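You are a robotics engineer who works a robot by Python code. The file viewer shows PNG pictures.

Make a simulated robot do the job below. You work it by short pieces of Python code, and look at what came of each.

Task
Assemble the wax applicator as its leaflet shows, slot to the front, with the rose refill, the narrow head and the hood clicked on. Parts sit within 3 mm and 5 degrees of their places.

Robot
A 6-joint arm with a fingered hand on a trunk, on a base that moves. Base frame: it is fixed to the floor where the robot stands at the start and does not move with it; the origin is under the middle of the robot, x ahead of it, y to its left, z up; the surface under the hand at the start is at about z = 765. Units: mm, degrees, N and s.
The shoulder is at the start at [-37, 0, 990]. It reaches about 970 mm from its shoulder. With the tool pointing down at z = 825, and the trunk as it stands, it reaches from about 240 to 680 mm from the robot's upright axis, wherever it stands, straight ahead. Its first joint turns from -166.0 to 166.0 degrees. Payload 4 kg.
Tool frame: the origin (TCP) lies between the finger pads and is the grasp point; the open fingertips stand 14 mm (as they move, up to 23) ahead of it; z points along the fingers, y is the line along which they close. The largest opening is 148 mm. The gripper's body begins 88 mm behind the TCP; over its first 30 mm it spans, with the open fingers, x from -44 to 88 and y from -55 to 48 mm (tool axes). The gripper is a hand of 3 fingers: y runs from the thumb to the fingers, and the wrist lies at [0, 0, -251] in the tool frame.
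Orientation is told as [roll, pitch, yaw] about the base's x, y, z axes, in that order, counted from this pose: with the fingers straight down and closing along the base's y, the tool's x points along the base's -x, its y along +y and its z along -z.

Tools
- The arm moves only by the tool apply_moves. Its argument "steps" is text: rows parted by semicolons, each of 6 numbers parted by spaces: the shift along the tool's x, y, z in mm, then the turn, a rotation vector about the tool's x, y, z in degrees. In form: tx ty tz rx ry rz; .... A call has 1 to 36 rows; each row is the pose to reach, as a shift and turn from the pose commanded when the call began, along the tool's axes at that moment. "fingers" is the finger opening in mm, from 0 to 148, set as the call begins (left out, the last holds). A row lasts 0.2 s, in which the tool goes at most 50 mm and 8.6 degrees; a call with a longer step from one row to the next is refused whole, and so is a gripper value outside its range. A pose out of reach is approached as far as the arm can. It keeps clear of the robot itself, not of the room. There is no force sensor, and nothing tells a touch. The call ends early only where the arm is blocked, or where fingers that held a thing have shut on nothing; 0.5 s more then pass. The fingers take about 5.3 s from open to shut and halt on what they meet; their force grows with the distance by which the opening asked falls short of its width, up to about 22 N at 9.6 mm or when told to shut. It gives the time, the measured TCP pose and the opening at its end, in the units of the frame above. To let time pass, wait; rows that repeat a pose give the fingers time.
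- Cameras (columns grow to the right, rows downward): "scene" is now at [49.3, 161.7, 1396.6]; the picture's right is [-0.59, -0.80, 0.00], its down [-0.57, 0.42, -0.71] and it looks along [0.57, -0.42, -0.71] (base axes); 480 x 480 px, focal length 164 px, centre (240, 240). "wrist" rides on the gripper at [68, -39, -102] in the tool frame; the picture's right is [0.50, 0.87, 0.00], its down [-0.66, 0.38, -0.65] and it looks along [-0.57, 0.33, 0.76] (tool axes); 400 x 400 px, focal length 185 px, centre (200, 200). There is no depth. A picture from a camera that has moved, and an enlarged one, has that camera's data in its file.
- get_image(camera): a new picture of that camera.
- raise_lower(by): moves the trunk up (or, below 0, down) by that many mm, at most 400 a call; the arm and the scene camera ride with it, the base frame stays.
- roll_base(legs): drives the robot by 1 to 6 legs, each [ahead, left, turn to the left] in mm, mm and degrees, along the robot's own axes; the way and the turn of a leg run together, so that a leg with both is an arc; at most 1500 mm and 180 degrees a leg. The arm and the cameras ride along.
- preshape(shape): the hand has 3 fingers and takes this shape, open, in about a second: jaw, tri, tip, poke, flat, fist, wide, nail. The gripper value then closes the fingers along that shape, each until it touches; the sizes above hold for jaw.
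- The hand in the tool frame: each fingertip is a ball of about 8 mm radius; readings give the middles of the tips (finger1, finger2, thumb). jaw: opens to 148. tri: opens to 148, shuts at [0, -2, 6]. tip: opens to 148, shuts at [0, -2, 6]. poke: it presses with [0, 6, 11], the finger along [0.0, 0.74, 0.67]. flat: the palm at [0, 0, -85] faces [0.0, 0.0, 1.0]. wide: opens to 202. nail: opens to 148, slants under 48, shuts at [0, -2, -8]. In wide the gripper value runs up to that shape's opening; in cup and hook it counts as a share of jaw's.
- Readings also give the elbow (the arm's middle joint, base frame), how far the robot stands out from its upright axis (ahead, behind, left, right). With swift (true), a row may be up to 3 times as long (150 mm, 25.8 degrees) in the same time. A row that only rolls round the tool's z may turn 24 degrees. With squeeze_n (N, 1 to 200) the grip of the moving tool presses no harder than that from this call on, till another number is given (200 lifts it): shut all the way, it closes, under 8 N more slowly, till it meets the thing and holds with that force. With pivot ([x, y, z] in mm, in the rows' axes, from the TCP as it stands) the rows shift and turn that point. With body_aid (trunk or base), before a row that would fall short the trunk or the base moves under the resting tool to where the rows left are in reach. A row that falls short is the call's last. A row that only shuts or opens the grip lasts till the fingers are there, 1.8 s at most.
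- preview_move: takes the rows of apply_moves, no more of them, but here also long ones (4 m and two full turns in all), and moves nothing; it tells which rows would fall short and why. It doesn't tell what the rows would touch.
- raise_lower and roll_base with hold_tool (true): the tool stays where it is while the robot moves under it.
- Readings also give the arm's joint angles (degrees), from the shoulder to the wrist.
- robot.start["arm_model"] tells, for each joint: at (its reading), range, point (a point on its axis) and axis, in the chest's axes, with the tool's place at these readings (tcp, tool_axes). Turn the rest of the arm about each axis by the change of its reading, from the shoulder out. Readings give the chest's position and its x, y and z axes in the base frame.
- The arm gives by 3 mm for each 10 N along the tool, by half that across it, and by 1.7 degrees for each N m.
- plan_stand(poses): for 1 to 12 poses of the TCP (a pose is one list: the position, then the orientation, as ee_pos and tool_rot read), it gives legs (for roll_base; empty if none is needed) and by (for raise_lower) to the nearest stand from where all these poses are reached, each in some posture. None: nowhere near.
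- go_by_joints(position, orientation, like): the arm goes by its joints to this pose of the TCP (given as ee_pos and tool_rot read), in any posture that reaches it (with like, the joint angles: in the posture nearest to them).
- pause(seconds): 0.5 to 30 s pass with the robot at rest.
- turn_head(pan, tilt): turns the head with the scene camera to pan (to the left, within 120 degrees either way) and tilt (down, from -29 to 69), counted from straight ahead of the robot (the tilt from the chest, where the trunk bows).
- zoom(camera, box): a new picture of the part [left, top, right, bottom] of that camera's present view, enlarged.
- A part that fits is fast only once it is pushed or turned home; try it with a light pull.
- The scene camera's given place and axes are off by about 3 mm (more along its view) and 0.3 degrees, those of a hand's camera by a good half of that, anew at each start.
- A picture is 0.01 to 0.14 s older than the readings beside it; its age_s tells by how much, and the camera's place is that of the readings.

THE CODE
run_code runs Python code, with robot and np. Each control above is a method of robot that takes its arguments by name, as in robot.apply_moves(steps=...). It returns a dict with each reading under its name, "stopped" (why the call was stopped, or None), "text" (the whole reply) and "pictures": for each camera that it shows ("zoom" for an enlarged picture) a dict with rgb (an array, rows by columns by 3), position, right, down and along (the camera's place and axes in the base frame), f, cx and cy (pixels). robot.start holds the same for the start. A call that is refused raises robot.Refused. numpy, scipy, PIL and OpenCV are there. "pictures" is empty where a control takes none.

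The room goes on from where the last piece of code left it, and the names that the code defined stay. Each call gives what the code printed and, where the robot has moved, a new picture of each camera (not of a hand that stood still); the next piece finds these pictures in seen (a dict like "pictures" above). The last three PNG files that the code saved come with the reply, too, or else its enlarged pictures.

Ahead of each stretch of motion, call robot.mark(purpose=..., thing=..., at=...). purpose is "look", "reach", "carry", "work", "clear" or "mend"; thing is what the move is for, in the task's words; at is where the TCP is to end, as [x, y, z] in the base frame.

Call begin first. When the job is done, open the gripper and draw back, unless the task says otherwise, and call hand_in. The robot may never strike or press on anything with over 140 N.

Request:
begin()

```text
The code runs in /workdir/runs/start0.
clock: 0.0
ee_pos: [387.1, 48.0, 1105.8]
tool_rot: [0.0, 0.0, 0.1]
opening: 147.9
shape: jaw
fingertips: [[70.3, 40.9, 5.9], [-71.2, 40.6, 6.1], [-0.6, -82.0, 6.2]]
joint angles: [-7.8, -5.2, 0.0, 90.2, -1.6, 83.5, -82.2]
elbow: [40.0, 3.0, 1361.9]
trunk travel left (down, up): [-139.0, 178.0]
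robot x, y, heading: [-0.8, -1.0, 0.0]
stands out: [470.0, 316.0, 361.0, 260.0]
chest position: [-65.7, 0.1, 995.5]
chest axes: [[0.9798, 0.0, -0.2001], [0.0, 1.0, 0.0], [0.2001, 0.0, 0.9798]]
head pan, tilt: [-36.5, 45.2]
at 0 s; pictures: scene, wrist
```

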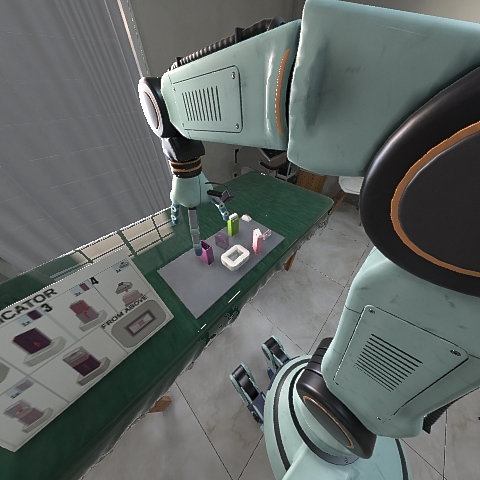

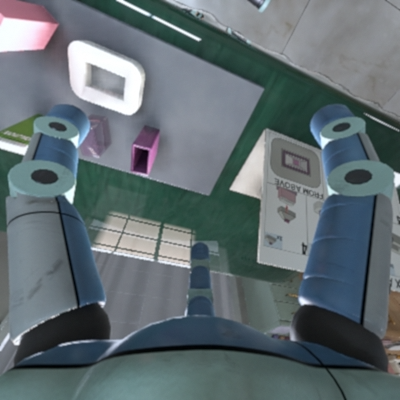

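```python
print(robot.start.keys())
print(robot.start['arm_model'])
from PIL import Image
def sv(p,name):
    Image.fromarray(np.asarray(p['rgb']).astype(np.uint8)).save(name)
z=robot.zoom(camera='scene',box=[0,250,180,430]);print(z['text']);print(z['pictures']['zoom']['rgb'].shape)
sv(z['pictures']['zoom'],'a.png')
z=robot.zoom(camera='scene',box=[190,195,280,285]);sv(z['pictures']['zoom'],'b.png')
z=robot.zoom(camera='wrist',box=[0,0,200,200]);sv(z['pictures']['zoom'],'c.png')
```

```text
dict_keys(['stopped', 'text', 'clock', 'ee_pos', 'tool_rot', 'opening', 'shape', 'fingertips', 'joint angles', 'elbow', 'trunk travel left (down, up)', 'robot x, y, heading', 'stands out', 'chest position', 'chest axes', 'head pan, tilt', 'pictures', 'arm_model'])
{'at': [-7.82, -5.16, 0.0, 90.22, -1.57, 83.49, -82.16], 'range': [[-164.0, 164.0], [-84.0, 118.0], [0.0, 0.0], [2.0, 147.0], [-164.0, 164.0], [-115.0, 115.0], [-172.0, 172.0]], 'point': [[30.0, 0.0, -167.5], [30.0, 0.0, 0.0], [20.0, -1.4, 111.9], [34.2, 0.6, 376.3], [140.1, 15.1, 423.7], [372.1, 47.0, 443.9], [386.1, 47.0, 375.4]], 'axis': [[0.0, 0.0, -1.0], [-0.136, 0.9907, 0.0], [0.0, 0.0, 0.0], [-0.136, 0.9907, 0.0], [0.987, 0.1355, 0.0861], [-0.1336, 0.9907, -0.0273], [0.2003, 0.0, -0.9797]], 'slides': [False, False, False, False, False, False, False], 'tcp': [422.3, 46.9, 198.3], 'tool_axes': [[-0.9797, 0.0, -0.2003], [0.0, 1.0, 0.0], [0.2003, 0.0, -0.9797]]}
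2.67 times; it has an f, cx and cy of its own
(480, 480, 3)
at 0 s; pictures: a.png, b.png, c.png
```

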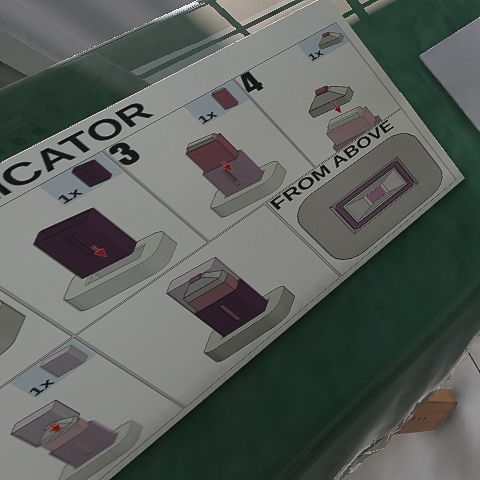

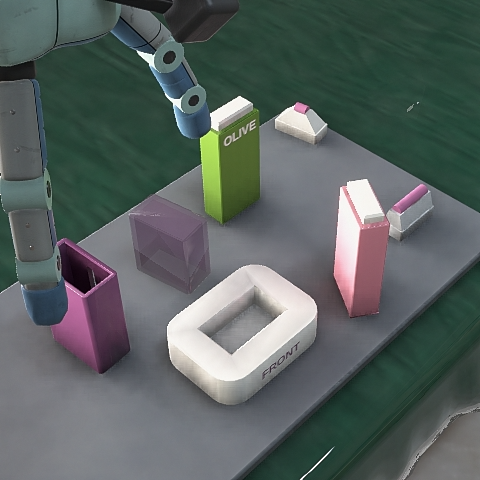

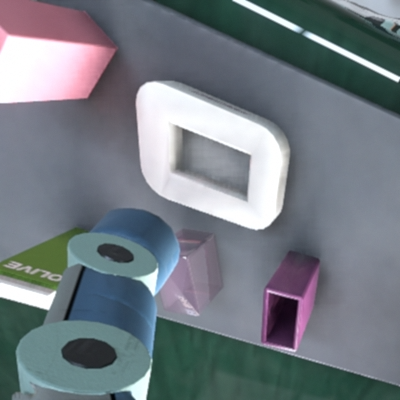

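```python
S0=robot.get_image(camera='scene')['pictures']['scene']
W0=robot.get_image(camera='wrist')['pictures']['wrist']
def zm(cam,box,name=None):
    p=robot.zoom(camera=cam,box=[float(b) for b in box])['pictures']['zoom']
    if name: sv(p,name)
    return p
Z0={}
Z0['all']=zm('scene',[190,200,275,285])
Z0['body']=zm('scene',[190,230,230,270])
Z0['base']=zm('scene',[215,238,255,278])
Z0['rose']=zm('scene',[240,220,280,260])
Z0['head']=zm('scene',[222,205,262,245])
Z0['hood']=zm('scene',[205,220,245,260])
Z0['w1']=zm('wrist',[60,30,160,130])
Z0['w2']=zm('wrist',[70,95,170,195])
Z0['w3']=zm('wrist',[0,0,100,100])
robot.mark(purpose='look',thing='leaflet',at=[387,48,1106])
r=robot.turn_head(pan=15,tilt=45);print(r['text'])
```

```text
clock: 1.6
ee_pos: [387.1, 48.1, 1105.8]
tool_rot: [0.0, 0.0, 0.1]
opening: 147.9
shape: jaw
fingertips: [[70.3, 40.9, 5.9], [-71.2, 40.6, 6.1], [-0.6, -82.0, 6.2]]
joint angles: [-7.8, -5.2, 0.0, 90.2, -1.6, 83.5, -82.2]
elbow: [40.0, 3.0, 1361.9]
trunk travel left (down, up): [-139.0, 178.0]
robot x, y, heading: [-0.8, -1.0, 0.0]
stands out: [470.0, 316.0, 349.0, 260.0]
chest position: [-65.7, 0.1, 995.5]
chest axes: [[0.9798, 0.0, -0.2001], [0.0, 1.0, 0.0], [0.2001, 0.0, 0.9798]]
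head pan, tilt: [15.0, 45.0]
at 2 s; pictures: scene, wrist, 013_zoom.png, 014_zoom.png, 015_zoom.png
```

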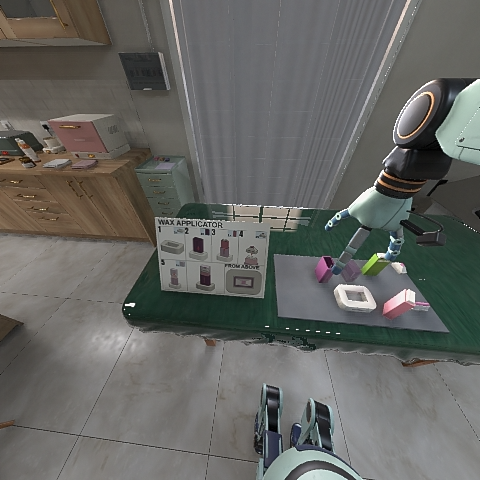

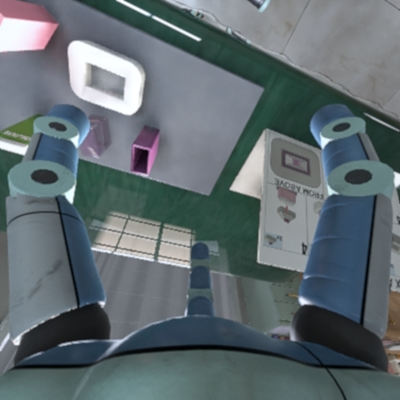

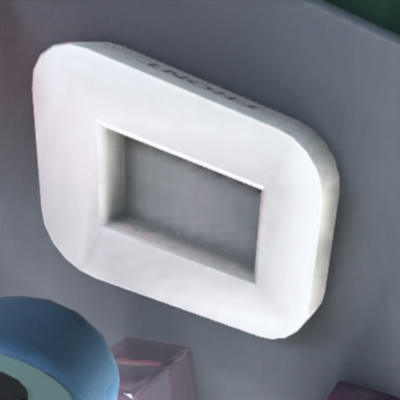

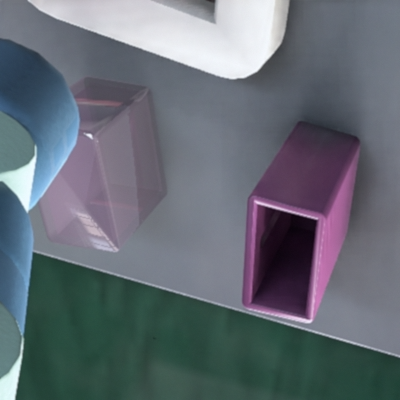

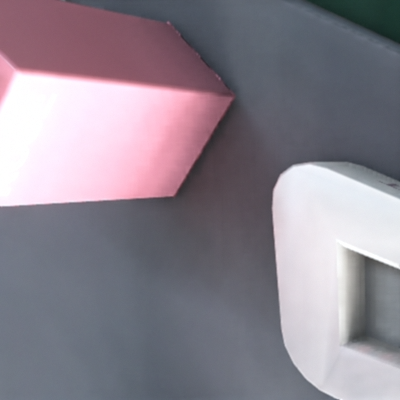

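```python
S1=seen['scene']
print({k:v for k,v in S1.items() if k!='rgb'})
zm('scene',[150,195,275,320],'a.png')
zm('scene',[153,222,218,287],'b.png')
zm('scene',[205,228,275,298],'c.png')
```

```text
{'position': array([  62.6,  231. , 1396.8]), 'right': array([ 0.2582, -0.9661,  0.    ]), 'down': array([-0.6828, -0.1825, -0.7074]), 'along': array([ 0.6834,  0.1826, -0.7068]), 'f': 163.8, 'cx': 240.0, 'cy': 240.0, 'age_s': 0.048}
at 2 s; pictures: a.png, b.png, c.png
```

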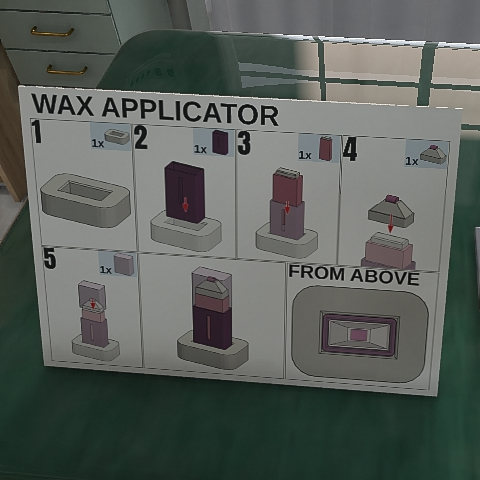

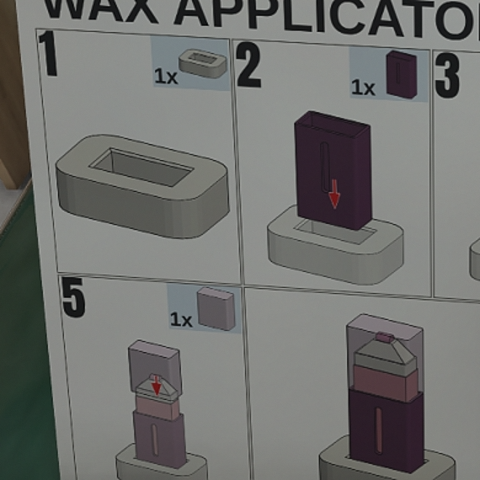

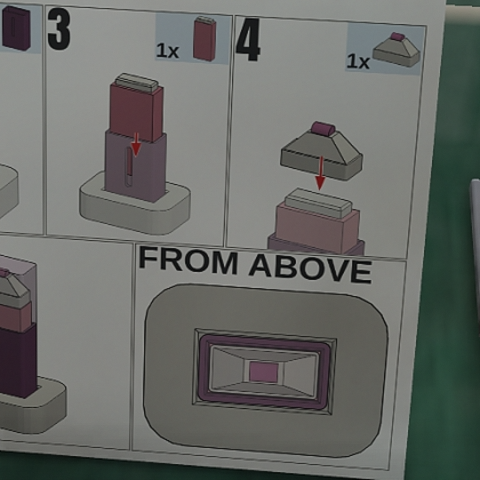

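```python
Z1={}
Z1['body']=zm('scene',[308,245,368,305],'a.png')
Z1['base']=zm('scene',[325,268,385,328],'b.png')
Z1['rose']=zm('scene',[360,245,440,325],'c.png')
```

```text
at 2 s; pictures: a.png, b.png, c.png
```

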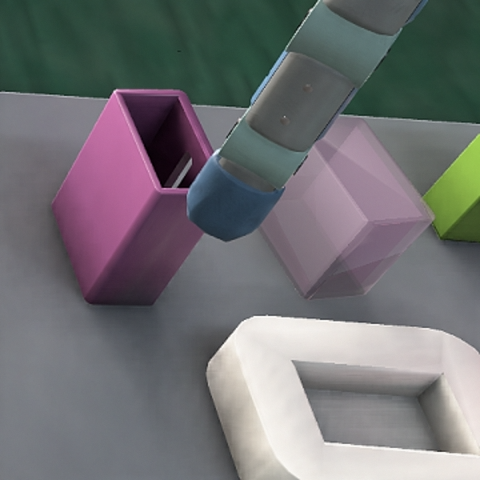

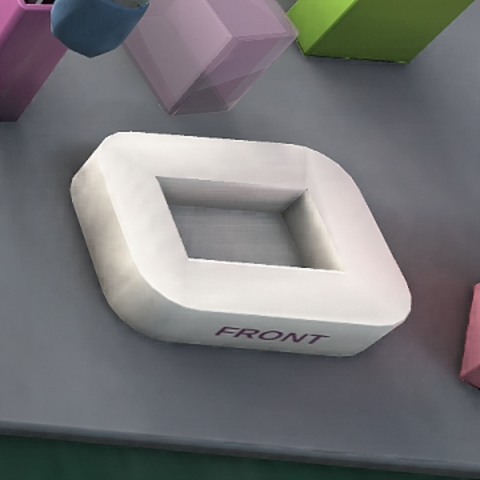

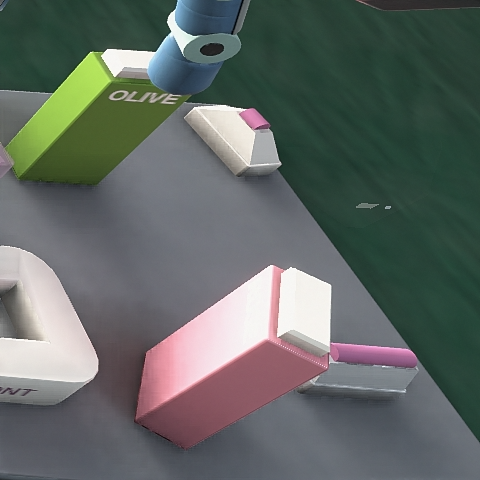

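```python
def grid(ps,name,n=2):
    ims=[np.asarray(p['rgb']).astype(np.uint8) if isinstance(p,dict) else p for p in ps]
    h=max(i.shape[0] for i in ims);w=max(i.shape[1] for i in ims)
    rows=(len(ims)+n-1)//n
    G=np.zeros((rows*h,n*w,3),np.uint8)
    for k,i in enumerate(ims):
        G[(k//n)*h:(k//n)*h+i.shape[0],(k%n)*w:(k%n)*w+i.shape[1]]=i
    Image.fromarray(G).save(name)
grid([Z0['body'],Z0['base']],'a.png');grid([Z0['rose'],Z0['head']],'b.png');grid([Z0['hood'],Z0['all']],'c.png')
print({k:v for k,v in Z0['body'].items() if k!='rgb'})
```

```text
{'position': array([  49.3,  161.7, 1396.6]), 'right': array([-0.595 , -0.8037,  0.    ]), 'down': array([-0.5699,  0.422 , -0.7051]), 'along': array([ 0.5667, -0.4195, -0.7091]), 'f': 1965.4, 'cx': 600.0, 'cy': 120.0, 'age_s': 0.054}
at 2 s; pictures: a.png, b.png, c.png
```

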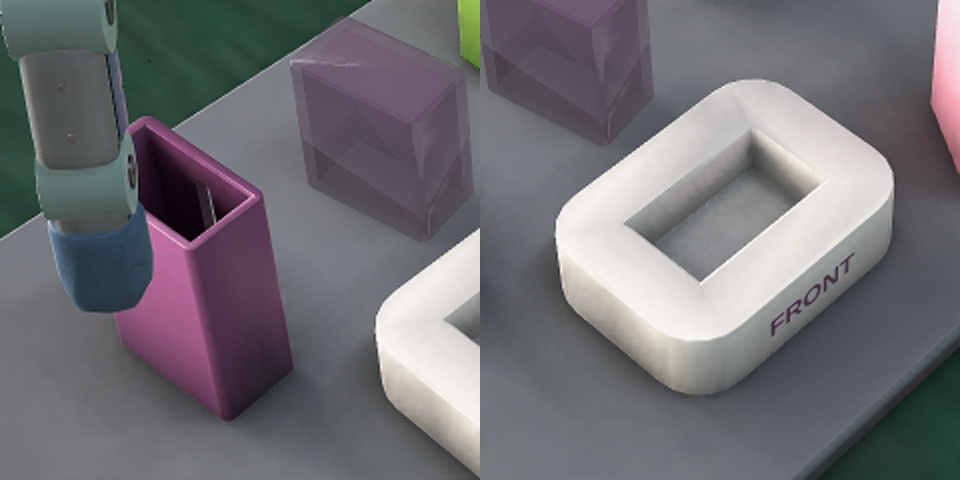

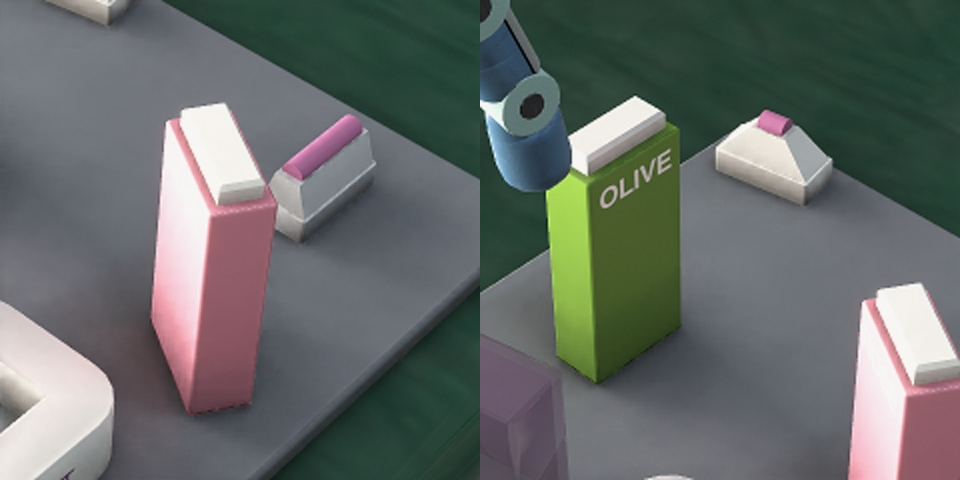

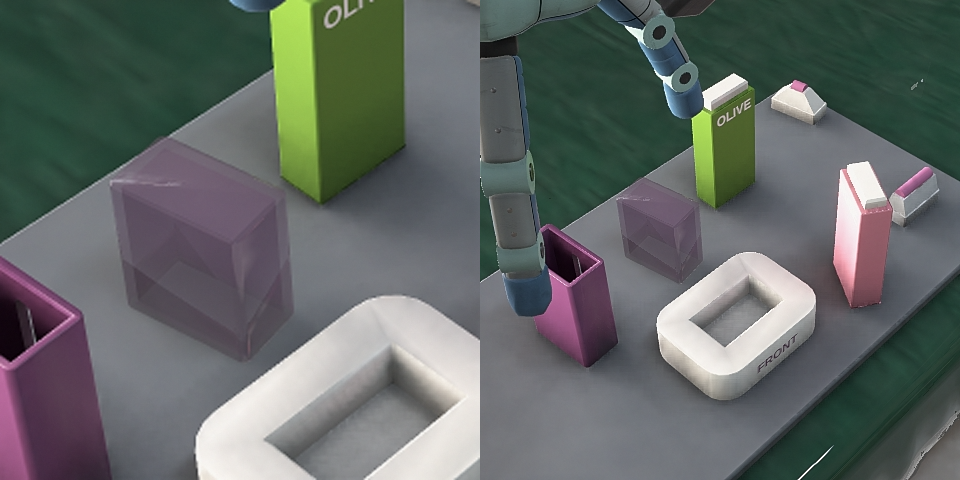

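```python
from scipy.spatial.transform import Rotation as Rot
from scipy.optimize import least_squares
import cv2
np.set_printoptions(precision=1,suppress=True,linewidth=150)
def ray(p,u,v):
    d=np.array(p['along'])+np.array(p['right'])*(u-p['cx'])/p['f']+np.array(p['down'])*(v-p['cy'])/p['f']
    return np.array(p['position'],float),d/np.linalg.norm(d)
def proj(p,X):
    X=np.atleast_2d(X)-np.array(p['position']);z=X@np.array(p['along'])
    return np.c_[p['cx']+p['f']*(X@np.array(p['right']))/z,p['cy']+p['f']*(X@np.array(p['down']))/z]
def onz(p,u,v,z):
    o,d=ray(p,u,v);return o+d*(z-o[2])/d[2]
def tri(*obs):
    A=np.zeros((3,3));b=np.zeros(3);rs=[]
    for p,u,v in obs:
        o,d=ray(p,u,v);M=np.eye(3)-np.outer(d,d);A+=M;b+=M@o;rs.append((o,M))
    X=np.linalg.solve(A,b)
    return X,np.array([np.linalg.norm(M@(X-o)) for o,M in rs])
print('base')
print(tri((Z0['base'],143,225),(Z1['base'],156,177),(Z0['w1'],255,284)))
print(tri((Z0['base'],271,128),(Z1['base'],308,189),(Z0['w1'],100,226)))
print(tri((Z0['base'],347,182),(Z1['base'],345,271),(Z0['w1'],95,120)))
print(tri((Z0['base'],220,285),(Z1['base'],189,259),(Z0['w1'],265,187)))
print('body top')
print(tri((Z0['body'],146,115),(Z1['body'],184,91),(Z0['w2'],243,308)))
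print(tri((Z0['body'],264,195),(Z0['w2'],250,195)))
print(tri((Z0['body'],191,253),(Z1['body'],157,195),(Z0['w2'],326,215)))
print(tri((Z1['body'],113,90),(Z0['w2'],312,324)))
print('body bot')
print(tri((Z0['body'],228,421),(Z1['body'],87,304),(Z0['w2'],360,138)))
print(tri((Z0['body'],294,370),(Z1['body'],154,305),(Z0['w2'],299,121)))
print('rose bot')
print(tri((Z0['rose'],190,414),(Z1['rose'],135,420),(Z0['w3'],235,97)))
print(tri((Z0['rose'],151,320),(Z1['rose'],146,353),(Z0['w3'],175,196)))
print(tri((Z0['rose'],252,404),(Z1['rose'],186,448),(Z0['w3'],168,22)))
```

```text
base
(array([468.9, -75.7, 810.4]), array([3.2, 4. , 2.6]))
(array([ 480.8, -144.9,  809.8]), array([3.6, 4.4, 2.6]))
(array([ 441.3, -153. ,  807.7]), array([3.2, 3.7, 1.7]))
(array([427. , -82.2, 811.8]), array([3.1, 4. , 2.4]))
body top
(array([564.4, -11.9, 883.5]), array([3.4, 3.1, 3. ]))
(array([514.7, -28.7, 867.9]), array([1., 1.]))
(array([497.5,   6.3, 879.3]), array([2.8, 3.3, 2.9]))
(array([554.5,  21.4, 886.9]), array([2.3, 2.3]))
body bot
(array([497.7,   6.2, 780.4]), array([2.8, 3.6, 2.6]))
(array([506.1, -27.6, 779.2]), array([3.8, 4.1, 3. ]))
rose bot
(array([ 420.3, -210.6,  776.3]), array([2.6, 4. , 2.4]))
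(array([ 470.3, -232.1,  775.4]), array([2.7, 4.1, 2.3]))
(array([ 409.7, -235.4,  775.6]), array([2.9, 3.7, 1.8]))
at 2 s; pictures: none, as the robot has not moved
```

```python
Z1['head']=zm('scene',[386,255,412,281])
Z1['hood']=zm('scene',[334,254,368,288])
Z1['sl']=zm('scene',[308,252,344,288])
Z1['hand']=zm('scene',[315,150,455,290])
Z1['b2']=zm('scene',[330,274,380,324])
Z1['r2']=zm('scene',[379,283,421,325])
grid([Z1['head'],Z1['hood'],Z1['sl'],Z1['hand']],'a.png')
grid([Z1['b2'],Z1['r2']],'b.png')
f1=zm('scene',[320,205,355,240]);f2=zm('scene',[325,220,385,280])
grid([f1,f2],'c.png')
```

```text
at 2 s; pictures: a.png, b.png, c.png
```

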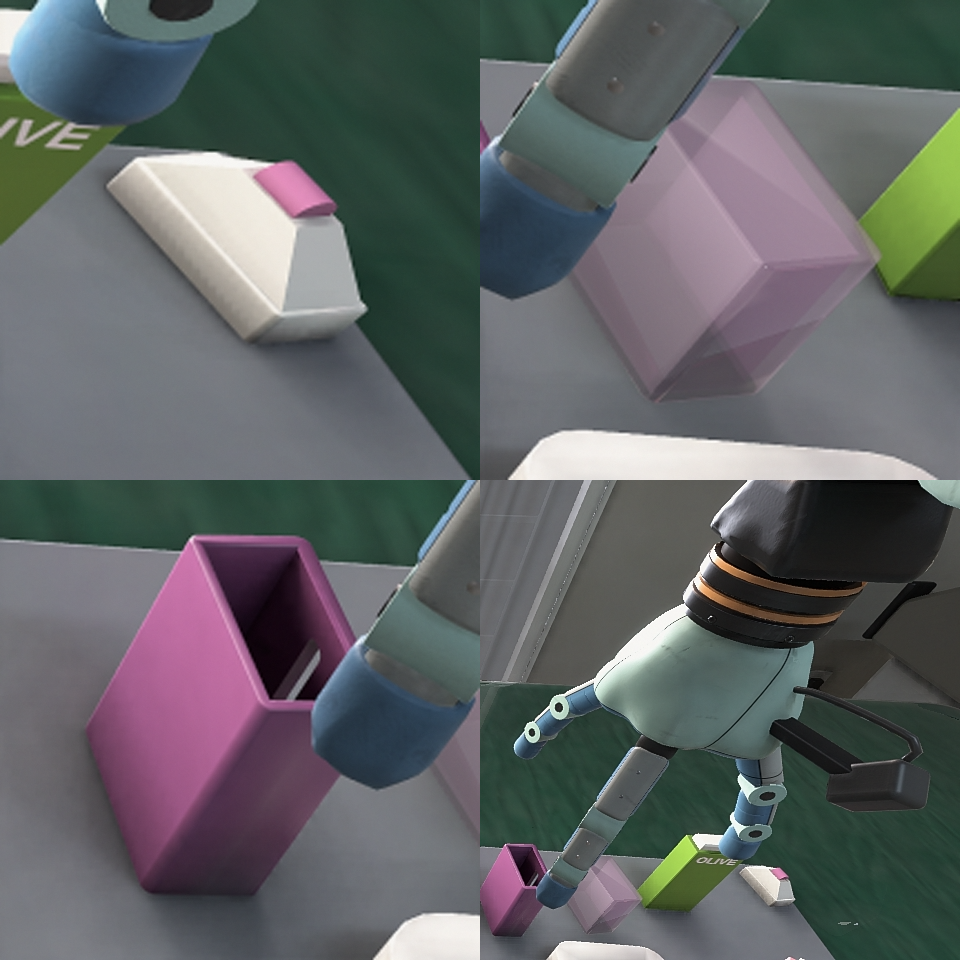

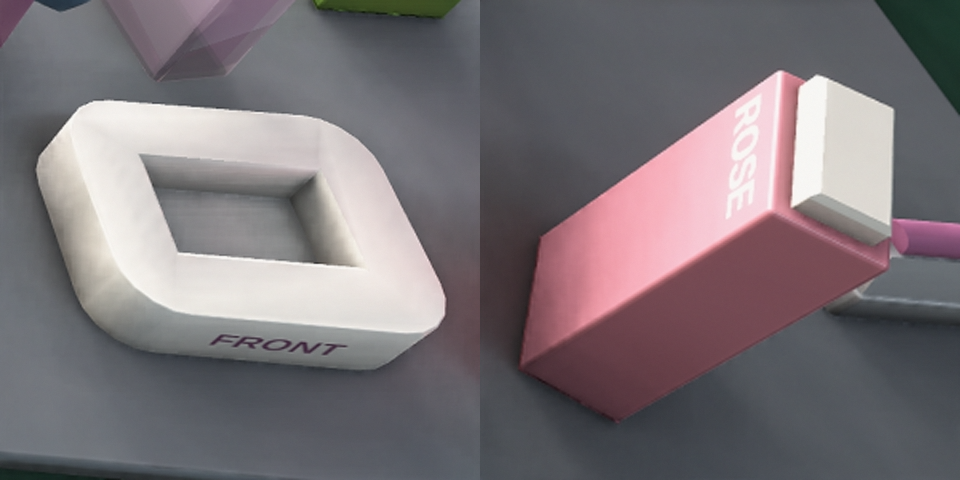

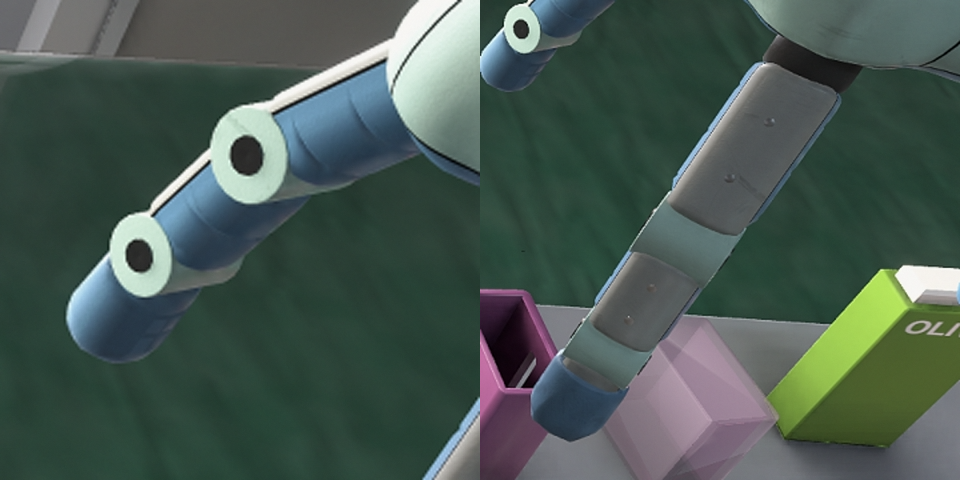

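```python
def corr(p,c):
    Rm=np.c_[p['right'],p['down'],p['along']]
    U,_,Vt=np.linalg.svd(Rm);Rm=U@Vt
    q=dict(p);q['position']=np.array(p['position'])+Rm@np.array(c[:3])
    R2=Rm@Rot.from_rotvec(np.radians(c[3:6])).as_matrix()
    q['right'],q['down'],q['along']=R2.T
    return q
def Rz(a):
    a=np.radians(a);return np.array([[np.cos(a),-np.sin(a),0],[np.sin(a),np.cos(a),0],[0,0,1]])
def boxpt(b,sx,sy,z): # b: x,y,yaw,L,T
    return np.array([b[0],b[1],z])+Rz(b[2])@np.array([sx*b[3]/2,sy*b[4]/2,0])
P=dict(cs=np.zeros(6),cw=np.zeros(6),zm=np.array([770.]),
 base=np.array([454,-114,100,71,41,36.]),sl=np.array([530,-3,15,60,34,100.]),rose=np.array([440,-233,-23,54,27,120.]),
 hood=np.array([545,-100,20,58,32,65.]),head=np.array([590,-330,20,52,26,12.]),ol=np.array([580,-200,100,54,27,120.]))
# (obj,sx,sy,top, pic,kind,u,v)
O=[('base',1,-1,1,Z0['base'],'cs',143,225),('base',1,-1,1,Z1['b2'],'cs',138,154),('base',1,-1,1,Z0['w1'],'cw',255,284),
('base',-1,-1,1,Z0['base'],'cs',271,128),('base',-1,-1,1,Z1['b2'],'cs',321,171),('base',-1,-1,1,Z0['w1'],'cw',100,226),
('base',-1,1,1,Z0['base'],'cs',347,182),('base',-1,1,1,Z1['b2'],'cs',366,268),('base',-1,1,1,Z0['w1'],'cw',95,120),
('base',1,1,1,Z0['base'],'cs',220,286),('base',1,1,1,Z1['b2'],'cs',178,253),('base',1,1,1,Z0['w1'],'cw',266,186),
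('sl',1,-1,1,Z0['body'],'cs',146,114),('sl',1,-1,1,Z1['sl'],'cs',303,57),('sl',1,-1,1,Z0['w2'],'cw',243,308),
('sl',-1,-1,1,Z0['body'],'cs',265,194),('sl',-1,-1,1,Z0['w2'],'cw',249,194),
('sl',-1,1,1,Z0['body'],'cs',191,254),('sl',-1,1,1,Z1['sl'],'cs',262,231),('sl',-1,1,1,Z0['w2'],'cw',327,214),
('sl',1,1,1,Z1['sl'],'cs',189,54),('sl',1,1,1,Z0['w2'],'cw',312,325),
('sl',-1,1,0,Z0['body'],'cs',228,422),('sl',-1,1,0,Z1['sl'],'cs',144,414),('sl',-1,1,0,Z0['w2'],'cw',361,137),
('sl',-1,-1,0,Z0['body'],'cs',295,370),('sl',-1,-1,0,Z1['sl'],'cs',257,415),('sl',-1,-1,0,Z0['w2'],'cw',299,120),
('sl',1,1,0,Z1['sl'],'cs',85,252),('sl',1,1,0,Z0['body'],'cs',118,340),
('rose',-1,1,0,Z0['rose'],'cs',190,414),('rose',-1,1,0,Z1['r2'],'cs',39,368),('rose',-1,1,0,Z0['w3'],'cw',235,97),
('rose',1,1,0,Z0['rose'],'cs',151,320),('rose',1,1,0,Z1['r2'],'cs',60,237),('rose',1,1,0,Z0['w3'],'cw',175,196),
('rose',-1,-1,0,Z0['rose'],'cs',252,404),('rose',-1,-1,0,Z1['r2'],'cs',137,422),('rose',-1,-1,0,Z0['w3'],'cw',168,22),
('rose',1,1,1,Z0['rose'],'cs',166,121),('rose',1,1,1,Z1['r2'],'cs',301,69),
('rose',-1,1,1,Z0['rose'],'cs',212,214),('rose',-1,1,1,Z1['r2'],'cs',293,211),
('rose',-1,-1,1,Z0['rose'],'cs',277,202),('rose',-1,-1,1,Z1['r2'],'cs',410,268),
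('hood',-1,1,0,Z0['hood'],'cs',246,362),('hood',-1,1,0,Z1['hood'],'cs',175,404),('hood',-1,1,0,Z0['w2'],'cw',150,86),
('hood',-1,-1,0,Z0['hood'],'cs',295,315),('hood',-1,-1,0,Z1['hood'],'cs',281,392),('hood',-1,-1,0,Z0['w2'],'cw',84,77),
('hood',1,1,0,Z0['hood'],'cs',127,305),('hood',1,1,0,Z0['w2'],'cw',167,192),
('hood',1,1,1,Z0['hood'],'cs',109,180),('hood',1,1,1,Z0['w2'],'cw',117,252),
('hood',1,-1,1,Z0['hood'],'cs',166,135),('hood',1,-1,1,Z1['hood'],'cs',273,80),
('hood',-1,-1,1,Z0['hood'],'cs',287,193),('hood',-1,-1,1,Z1['hood'],'cs',402,257),
('hood',-1,1,1,Z0['hood'],'cs',233,243),('hood',-1,1,1,Z1['hood'],'cs',285,268),('hood',-1,1,1,Z0['w2'],'cw',91,135),
('head',-1,1,0,Z0['head'],'cs',326,205),('head',-1,1,0,Z1['head'],'cs',248,345),
('head',1,1,0,Z0['head'],'cs',237,169),('head',1,1,0,Z1['head'],'cs',106,185),
('head',-1,-1,0,Z0['head'],'cs',350,181),('head',-1,-1,0,Z1['head'],'cs',333,338),
('head',-1,1,1,Z0['head'],'cs',327,185),('head',-1,1,1,Z1['head'],'cs',281,315),
('head',1,1,1,Z0['head'],'cs',235,149),('head',1,1,1,Z1['head'],'cs',136,156),
('head',-1,-1,1,Z0['head'],'cs',353,162),('head',-1,-1,1,Z1['head'],'cs',368,308),
('ol',1,1,0,Z0['head'],'cs',117,384),('ol',1,1,0,Z1['rose'],'cs',19,181),
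('ol',-1,1,0,Z0['head'],'cs',201,326),('ol',-1,1,0,Z1['rose'],'cs',97,184),
('ol',1,-1,0,Z0['head'],'cs',77,354),('ol',1,1,1,Z0['head'],'cs',108,181),('ol',-1,1,1,Z0['head'],'cs',200,126),('ol',1,1,1,Z1['rose'],'cs',107,82),('ol',1,-1,1,Z1['rose'],'cs',90,53)]
def pack(P,keys): return np.concatenate([P[k] for k in keys])
def unpack(x,P,keys):
    Q=dict(P);i=0
    for k in keys: n=len(P[k]);Q[k]=x[i:i+n];i+=n
    return Q
keys=list(P)
def res(x):
    Q=unpack(x,P,keys);r=[]
    for o,sx,sy,t,p,k,u,v in O:
        X=boxpt(Q[o],sx,sy,Q['zm'][0]+t*Q[o][5]);q=corr(p,Q[k])
        d=(X-q['position'])@q['along']
        r+=list((proj(q,X)[0]-[u,v])*d/q['f']/0.6)
    r+=list(Q['cs']/[3,3,5,.3,.3,.3])+list(Q['cw']/[1.7,1.7,3,.17,.17,.17])
    return np.array(r)
s=least_squares(res,pack(P,keys),loss='soft_l1');P=unpack(s.x,P,keys)
sd=unpack(np.sqrt(np.diag(np.linalg.inv(s.jac.T@s.jac))),P,keys)
np.set_printoptions(precision=2)
for k in keys: print(k,P[k],sd[k])
print(np.std(s.fun),np.abs(s.fun).max())
```

```text
cs [-2.5  -1.15  4.05  0.23  0.02  0.06] [1.2  1.98 1.67 0.11 0.13 0.12]
cw [ 1.14  0.31  0.77  0.02 -0.09 -0.01] [2.07 1.5  2.52 0.14 0.17 0.14]
zm [783.49] [4.11]
base [ 454.51 -109.96   99.64   69.25   41.2    32.11] [3.24 2.47 0.36 0.66 0.51 1.54]
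sl [533.66  -1.28  13.56  63.85  35.05  99.05] [3.65 1.96 0.32 0.62 0.4  0.85]
rose [ 439.37 -227.18  -22.85   53.58   26.13  112.99] [3.24 3.07 0.41 0.62 0.41 0.87]
hood [ 565.6  -107.27   20.41   62.27   34.38   71.16] [3.97 2.55 0.4  0.65 0.5  0.69]
head [ 663.02 -338.29   19.37   53.47   24.32   13.1 ] [4.82 4.02 0.58 0.58 0.55 0.49]
ol [ 608.27 -205.82  100.26   54.53   25.94  112.16] [4.33 3.16 0.8  0.77 0.91 1.07]
0.9004830102192726 4.081397643976906
at 2 s; pictures: none, as the robot has not moved
```

```python
poses=[[523,-4,860,0,0,-76],[523,-4,940,0,0,-76],[453,-100,860,0,0,-170],[453,-100,1010,0,0,-170],[440,-227,875,0,0,-113],[440,-227,1010,0,0,-113],[655,-341,785,0,0,-71],[655,-341,960,0,0,-71],[556,-111,835,0,0,-70]]
print(robot.plan_stand(poses=poses)['text'])
R0=np.array([[-1,0,0],[0,1,0],[0,0,-1.]])
def Rtool(rpy): return Rot.from_euler('xyz',rpy,degrees=True).as_matrix()@R0
def rpy_of(R): return Rot.from_matrix(R@R0.T).as_euler('xyz',degrees=True)
cmd=dict(p=np.array(robot.start['ee_pos'],float),R=Rtool(robot.start['tool_rot']))
def row(p,R):
    t=cmd['R'].T@(np.array(p)-cmd['p']);rv=Rot.from_matrix(cmd['R'].T@R).as_rotvec(degrees=True)
    return ' '.join('%.3f'%v for v in list(t)+list(rv))
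def prev(poses):
    print(robot.preview_move(steps='; '.join(row(q[:3],Rtool(q[3:])) for q in poses))['text'])
prev(poses[:6]);prev([poses[1],poses[7],poses[6]])
prev([[440,-227,1010,0,0,67]])
```

```text
legs: [[225.0, -150.0, 0.0]]
by: 0.0
every row is in reach
fingertips at the last pose, as now bent (base frame): [[505.0, -179.0, 1004.0], [449.0, -310.0, 1004.0], [364.0, -196.0, 1004.0]]
would fall short: row 2, 3 (row 2: the arm is stretched; short by 112.0 mm and 1.0 degrees; no clear posture reaches the last pose from here; it does with the base 71.0 mm ahead and -71.0 to the left and the trunk moved by 150.0; it does with the tool turned by [-13.0, -27.0, 0.0] degrees about the base axes; with body_aid the robot looks for a place from which the rows are in reach)
fingertips at the last pose, as now bent (base frame): [[670.0, -262.0, 779.0], [716.0, -396.0, 779.0], [577.0, -369.0, 779.0]]
would fall short: row 1 (row 1: joint 6 at its end (1 is at the shoulder); short by 44.0 mm and 10.0 degrees; another posture of the arm reaches the last pose; with body_aid the robot looks for a place from which the rows are in reach)
fingertips at the last pose, as now bent (base frame): [[374.0, -277.0, 1004.0], [430.0, -147.0, 1004.0], [515.0, -260.0, 1004.0]]
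at 2 s; pictures: scene, wrist
```

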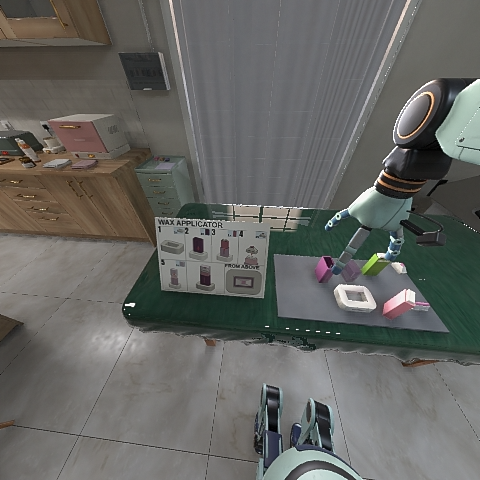

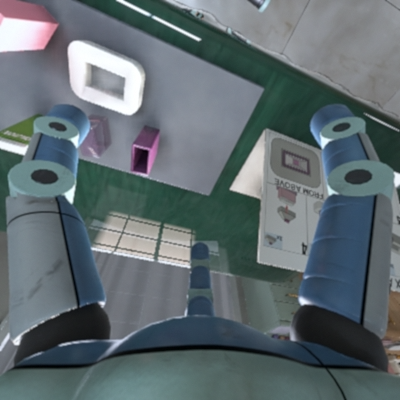

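```python
for u,v in [(135,322),(200,332),(300,343),(400,352),(470,358)]: print('edge',onz(S1,u,v,765))
for u,v in [(210,346),(410,364)]: print('leg',onz(S1,u,v,0))
for u,v in [(158,410),(288,268)]: print('leg0',onz(S0,u,v,0))
for u,v in [(272,385),(320,400)]: print('feet',onz(S1,u,v,100),onz(S1,u,v,200))
print(tri((S1,272,385),(S0,240,365)),tri((S1,320,400),(S0,270,337)))
zm('scene',[200,280,400,480],'a.png')
am=robot.start['arm_model']
def fk(q,chest,axes):
    p=np.array(am['tcp'],float);R=np.array(am['tool_axes']).T
    for j in range(6,-1,-1):
        a=np.array(am['axis'][j]);
        if not a.any(): continue
        Q=Rot.from_rotvec(a/np.linalg.norm(a)*np.radians(q[j]-am['at'][j])).as_matrix();o=np.array(am['point'][j])
        p=Q@(p-o)+o;R=Q@R
    C=np.array(axes).T
    return C@p+chest,C@R
def ik(pos,yaw,sh=(0,0,0)):
    ch=np.array(robot.start['chest position'])+sh;ax=robot.start['chest axes']
    def f(q):
        p,R=fk(q,ch,ax);return np.r_[p-pos,Rot.from_matrix(R.T@Rtool([0,0,yaw])).as_rotvec(degrees=True)*5,q[2]]
    q0=np.array(am['at'],float);q0[6]-=yaw
    s=least_squares(f,q0);return np.round(s.x),round(np.linalg.norm(s.fun),1)
for sh in [(100,-170,0),(60,-220,0)]:
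    print(sh)
    for q in poses+[[440,-227,875,0,0,-293]]: print(q,ik(np.array(q[:3]),q[5],sh))
```

```text
edge [167.45 654.13 765.  ]
edge [198.13 411.83 765.  ]
edge [253.86  74.07 765.  ]
edge [ 311.36 -239.14  765.  ]
edge [ 350.38 -447.04  765.  ]
leg [295.58 520.58   0.  ]
leg [ 551.11 -846.38    0.  ]
leg0 [314.   569.58   0.  ]
leg0 [ 545.77 -819.52    0.  ]
feet [188.49  67.86 100.  ] [178.79  80.44 200.  ]
feet [ 194.85 -202.73  100.  ] [ 184.65 -169.29  200.  ]
(array([203.66,  47.78, -60.3 ]), array([0.4, 0.4])) (array([ 193.33, -208.89,   80.21]), array([3.53, 3.53]))
(100, -170, 0)
[523, -4, 860, 0, 0, -76] (array([-21.,  16.,   0., 104.,  -5.,  49.,  10.]), np.float64(0.0))
[523, -4, 940, 0, 0, -76] (array([-22.,  10.,  -0.,  98.,  -5.,  61.,  10.]), np.float64(0.0))
[453, -100, 860, 0, 0, -170] (array([-11.,   4.,  -0., 123.,  -3.,  42.,  93.]), np.float64(0.0))
[453, -100, 1010, 0, 0, -170] (array([-12.,  -8.,   0., 109.,  -3.,  67.,  93.]), np.float64(0.0))
[440, -227, 875, 0, 0, -113] (array([ 10.,   0.,  -0., 124.,   3.,  44.,  12.]), np.float64(0.0))
[440, -227, 1010, 0, 0, -113] (array([ 10., -10.,  -0., 112.,   2.,  67.,  12.]), np.float64(0.0))
[655, -341, 785, 0, 0, -71] (array([ 17.,  39.,  -0.,  75.,   4.,  55., -38.]), np.float64(0.0))
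[655, -341, 960, 0, 0, -71] (array([ 18.,  29.,  -0.,  63.,   4.,  77., -37.]), np.float64(0.0))
[556, -111, 835, 0, 0, -70] (array([ -7.,  18.,   0., 104.,  -2.,  47., -12.]), np.float64(0.0))
[440, -227, 875, 0, 0, -293] (array([  9.,   0.,  -0., 124.,   3.,  44., 192.]), np.float64(0.0))
(60, -220, 0)
[523, -4, 860, 0, 0, -76] (array([-25.,  23.,   0.,  91.,  -6.,  55.,  14.]), np.float64(0.0))
[523, -4, 940, 0, 0, -76] (array([-26.,  18.,   0.,  86.,  -5.,  66.,  13.]), np.float64(0.0))
[453, -100, 860, 0, 0, -170] (array([-17.,  10.,  -0., 113.,  -5.,  46., 100.]), np.float64(0.0))
[453, -100, 1010, 0, 0, -170] (array([-18.,   0.,  -0., 100.,  -4.,  69.,  99.]), np.float64(0.0))
[440, -227, 875, 0, 0, -113] (array([  1.,   5.,   0., 118.,   0.,  46.,  22.]), np.float64(0.0))
[440, -227, 1010, 0, 0, -113] (array([  1.,  -5.,   0., 105.,   0.,  68.,  22.]), np.float64(0.0))
[655, -341, 785, 0, 0, -71] (array([ 11.,  43.,  -0.,  66.,   3.,  60., -31.]), np.float64(0.0))
[655, -341, 960, 0, 0, -71] (array([ 12.,  35.,  -0.,  52.,   2.,  82., -31.]), np.float64(0.0))
[556, -111, 835, 0, 0, -70] (array([-12.,  24.,   0.,  93.,  -3.,  52.,  -6.]), np.float64(0.0))
[440, -227, 875, 0, 0, -293] (array([  1.,   5.,  -0., 118.,   0.,  46., 202.]), np.float64(0.0))
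at 2 s; pictures: a.png
```

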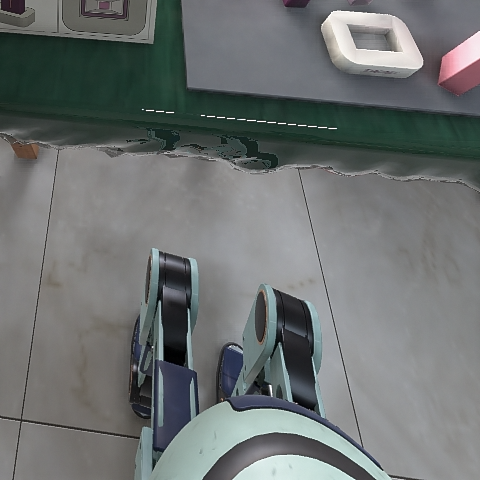

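```python
robot.mark(purpose='reach',thing='applicator sleeve with the slot',at=[457,-172,1106])
r=robot.roll_base(legs=[[70,-220,0]]);print(r['text'])
```

```text
clock: 4.3
ee_pos: [458.8, -182.4, 1106.2]
tool_rot: [0.0, 0.0, 0.1]
opening: 147.9
shape: jaw
fingertips: [[70.3, 40.9, 5.9], [-71.2, 40.6, 6.1], [-0.6, -82.0, 6.2]]
joint angles: [-7.8, -5.2, 0.0, 90.2, -1.6, 83.5, -82.2]
elbow: [115.6, -225.5, 1356.4]
trunk travel left (down, up): [-139.0, 178.0]
robot x, y, heading: [72.8, -227.5, 0.1]
stands out: [470.0, 317.0, 350.0, 260.0]
chest position: [4.4, -229.0, 995.6]
chest axes: [[0.9798, -0.0001, -0.2], [0.0, 1.0, -0.0003], [0.2, 0.0003, 0.9798]]
head pan, tilt: [15.0, 45.0]
at 4 s; pictures: scene, wrist
```

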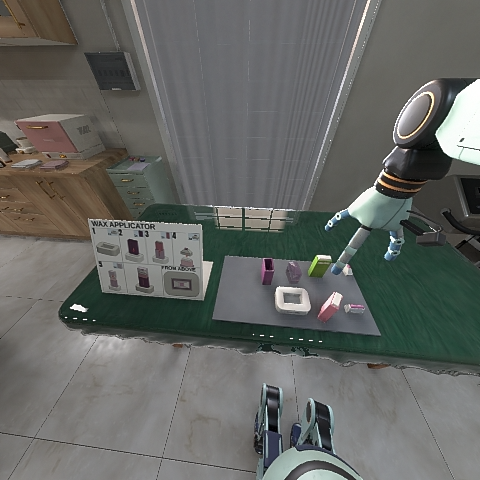

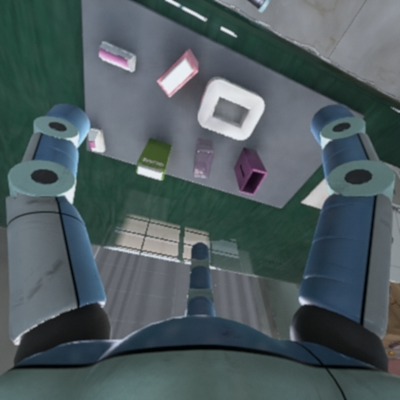

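```python
S2=seen['scene'];W2=seen['wrist'];r2=r
print(S2['position']-S1['position'],W2['position']-W0['position'])
print(S2['right']*1000,S1['right']*1000)
def zat(cam,X,size_mm,name=None,ref=None):
    p=ref if ref is not None else robot.get_image(camera=cam)['pictures'][cam]
    X=np.array(X,float);u,v=proj(p,X)[0];d=(X-p['position'])@p['along']
    h=size_mm/2*p['f']/d;N=p['rgb'].shape[0]
    h=min(h,N/2);u=np.clip(u,h,N-h);v=np.clip(v,h,N-h)
    h=int(round(h));u=int(round(u));v=int(round(v))
    q=zm(cam,[max(u-h,0),max(v-h,0),min(u+h,N),min(v+h,N)],name);q['cam']=cam;return q
def ctr(o): return np.r_[P[o][:2],P['zm'][0]+P[o][5]/2]
Z2={};V2={}
for o in ['base','sl','rose','hood','ol','head']:
    Z2[o]=zat('scene',ctr(o),190 if o=='base' else 160,ref=S2);V2[o]=zat('wrist',ctr(o),190 if o=='base' else 150,ref=W2)
grid([Z2['base'],V2['base'],Z2['sl'],V2['sl']],'a.png')
grid([Z2['rose'],V2['rose'],Z2['hood'],V2['hood']],'b.png')
grid([Z2['ol'],V2['ol'],Z2['head'],V2['head']],'c.png')
```

```text
[  70.9 -228.5    0. ] [  70.1 -229.2    0.6]
[ 258.3 -966.1    0.3] [ 258.2 -966.1    0. ]
at 4 s; pictures: a.png, b.png, c.png
```

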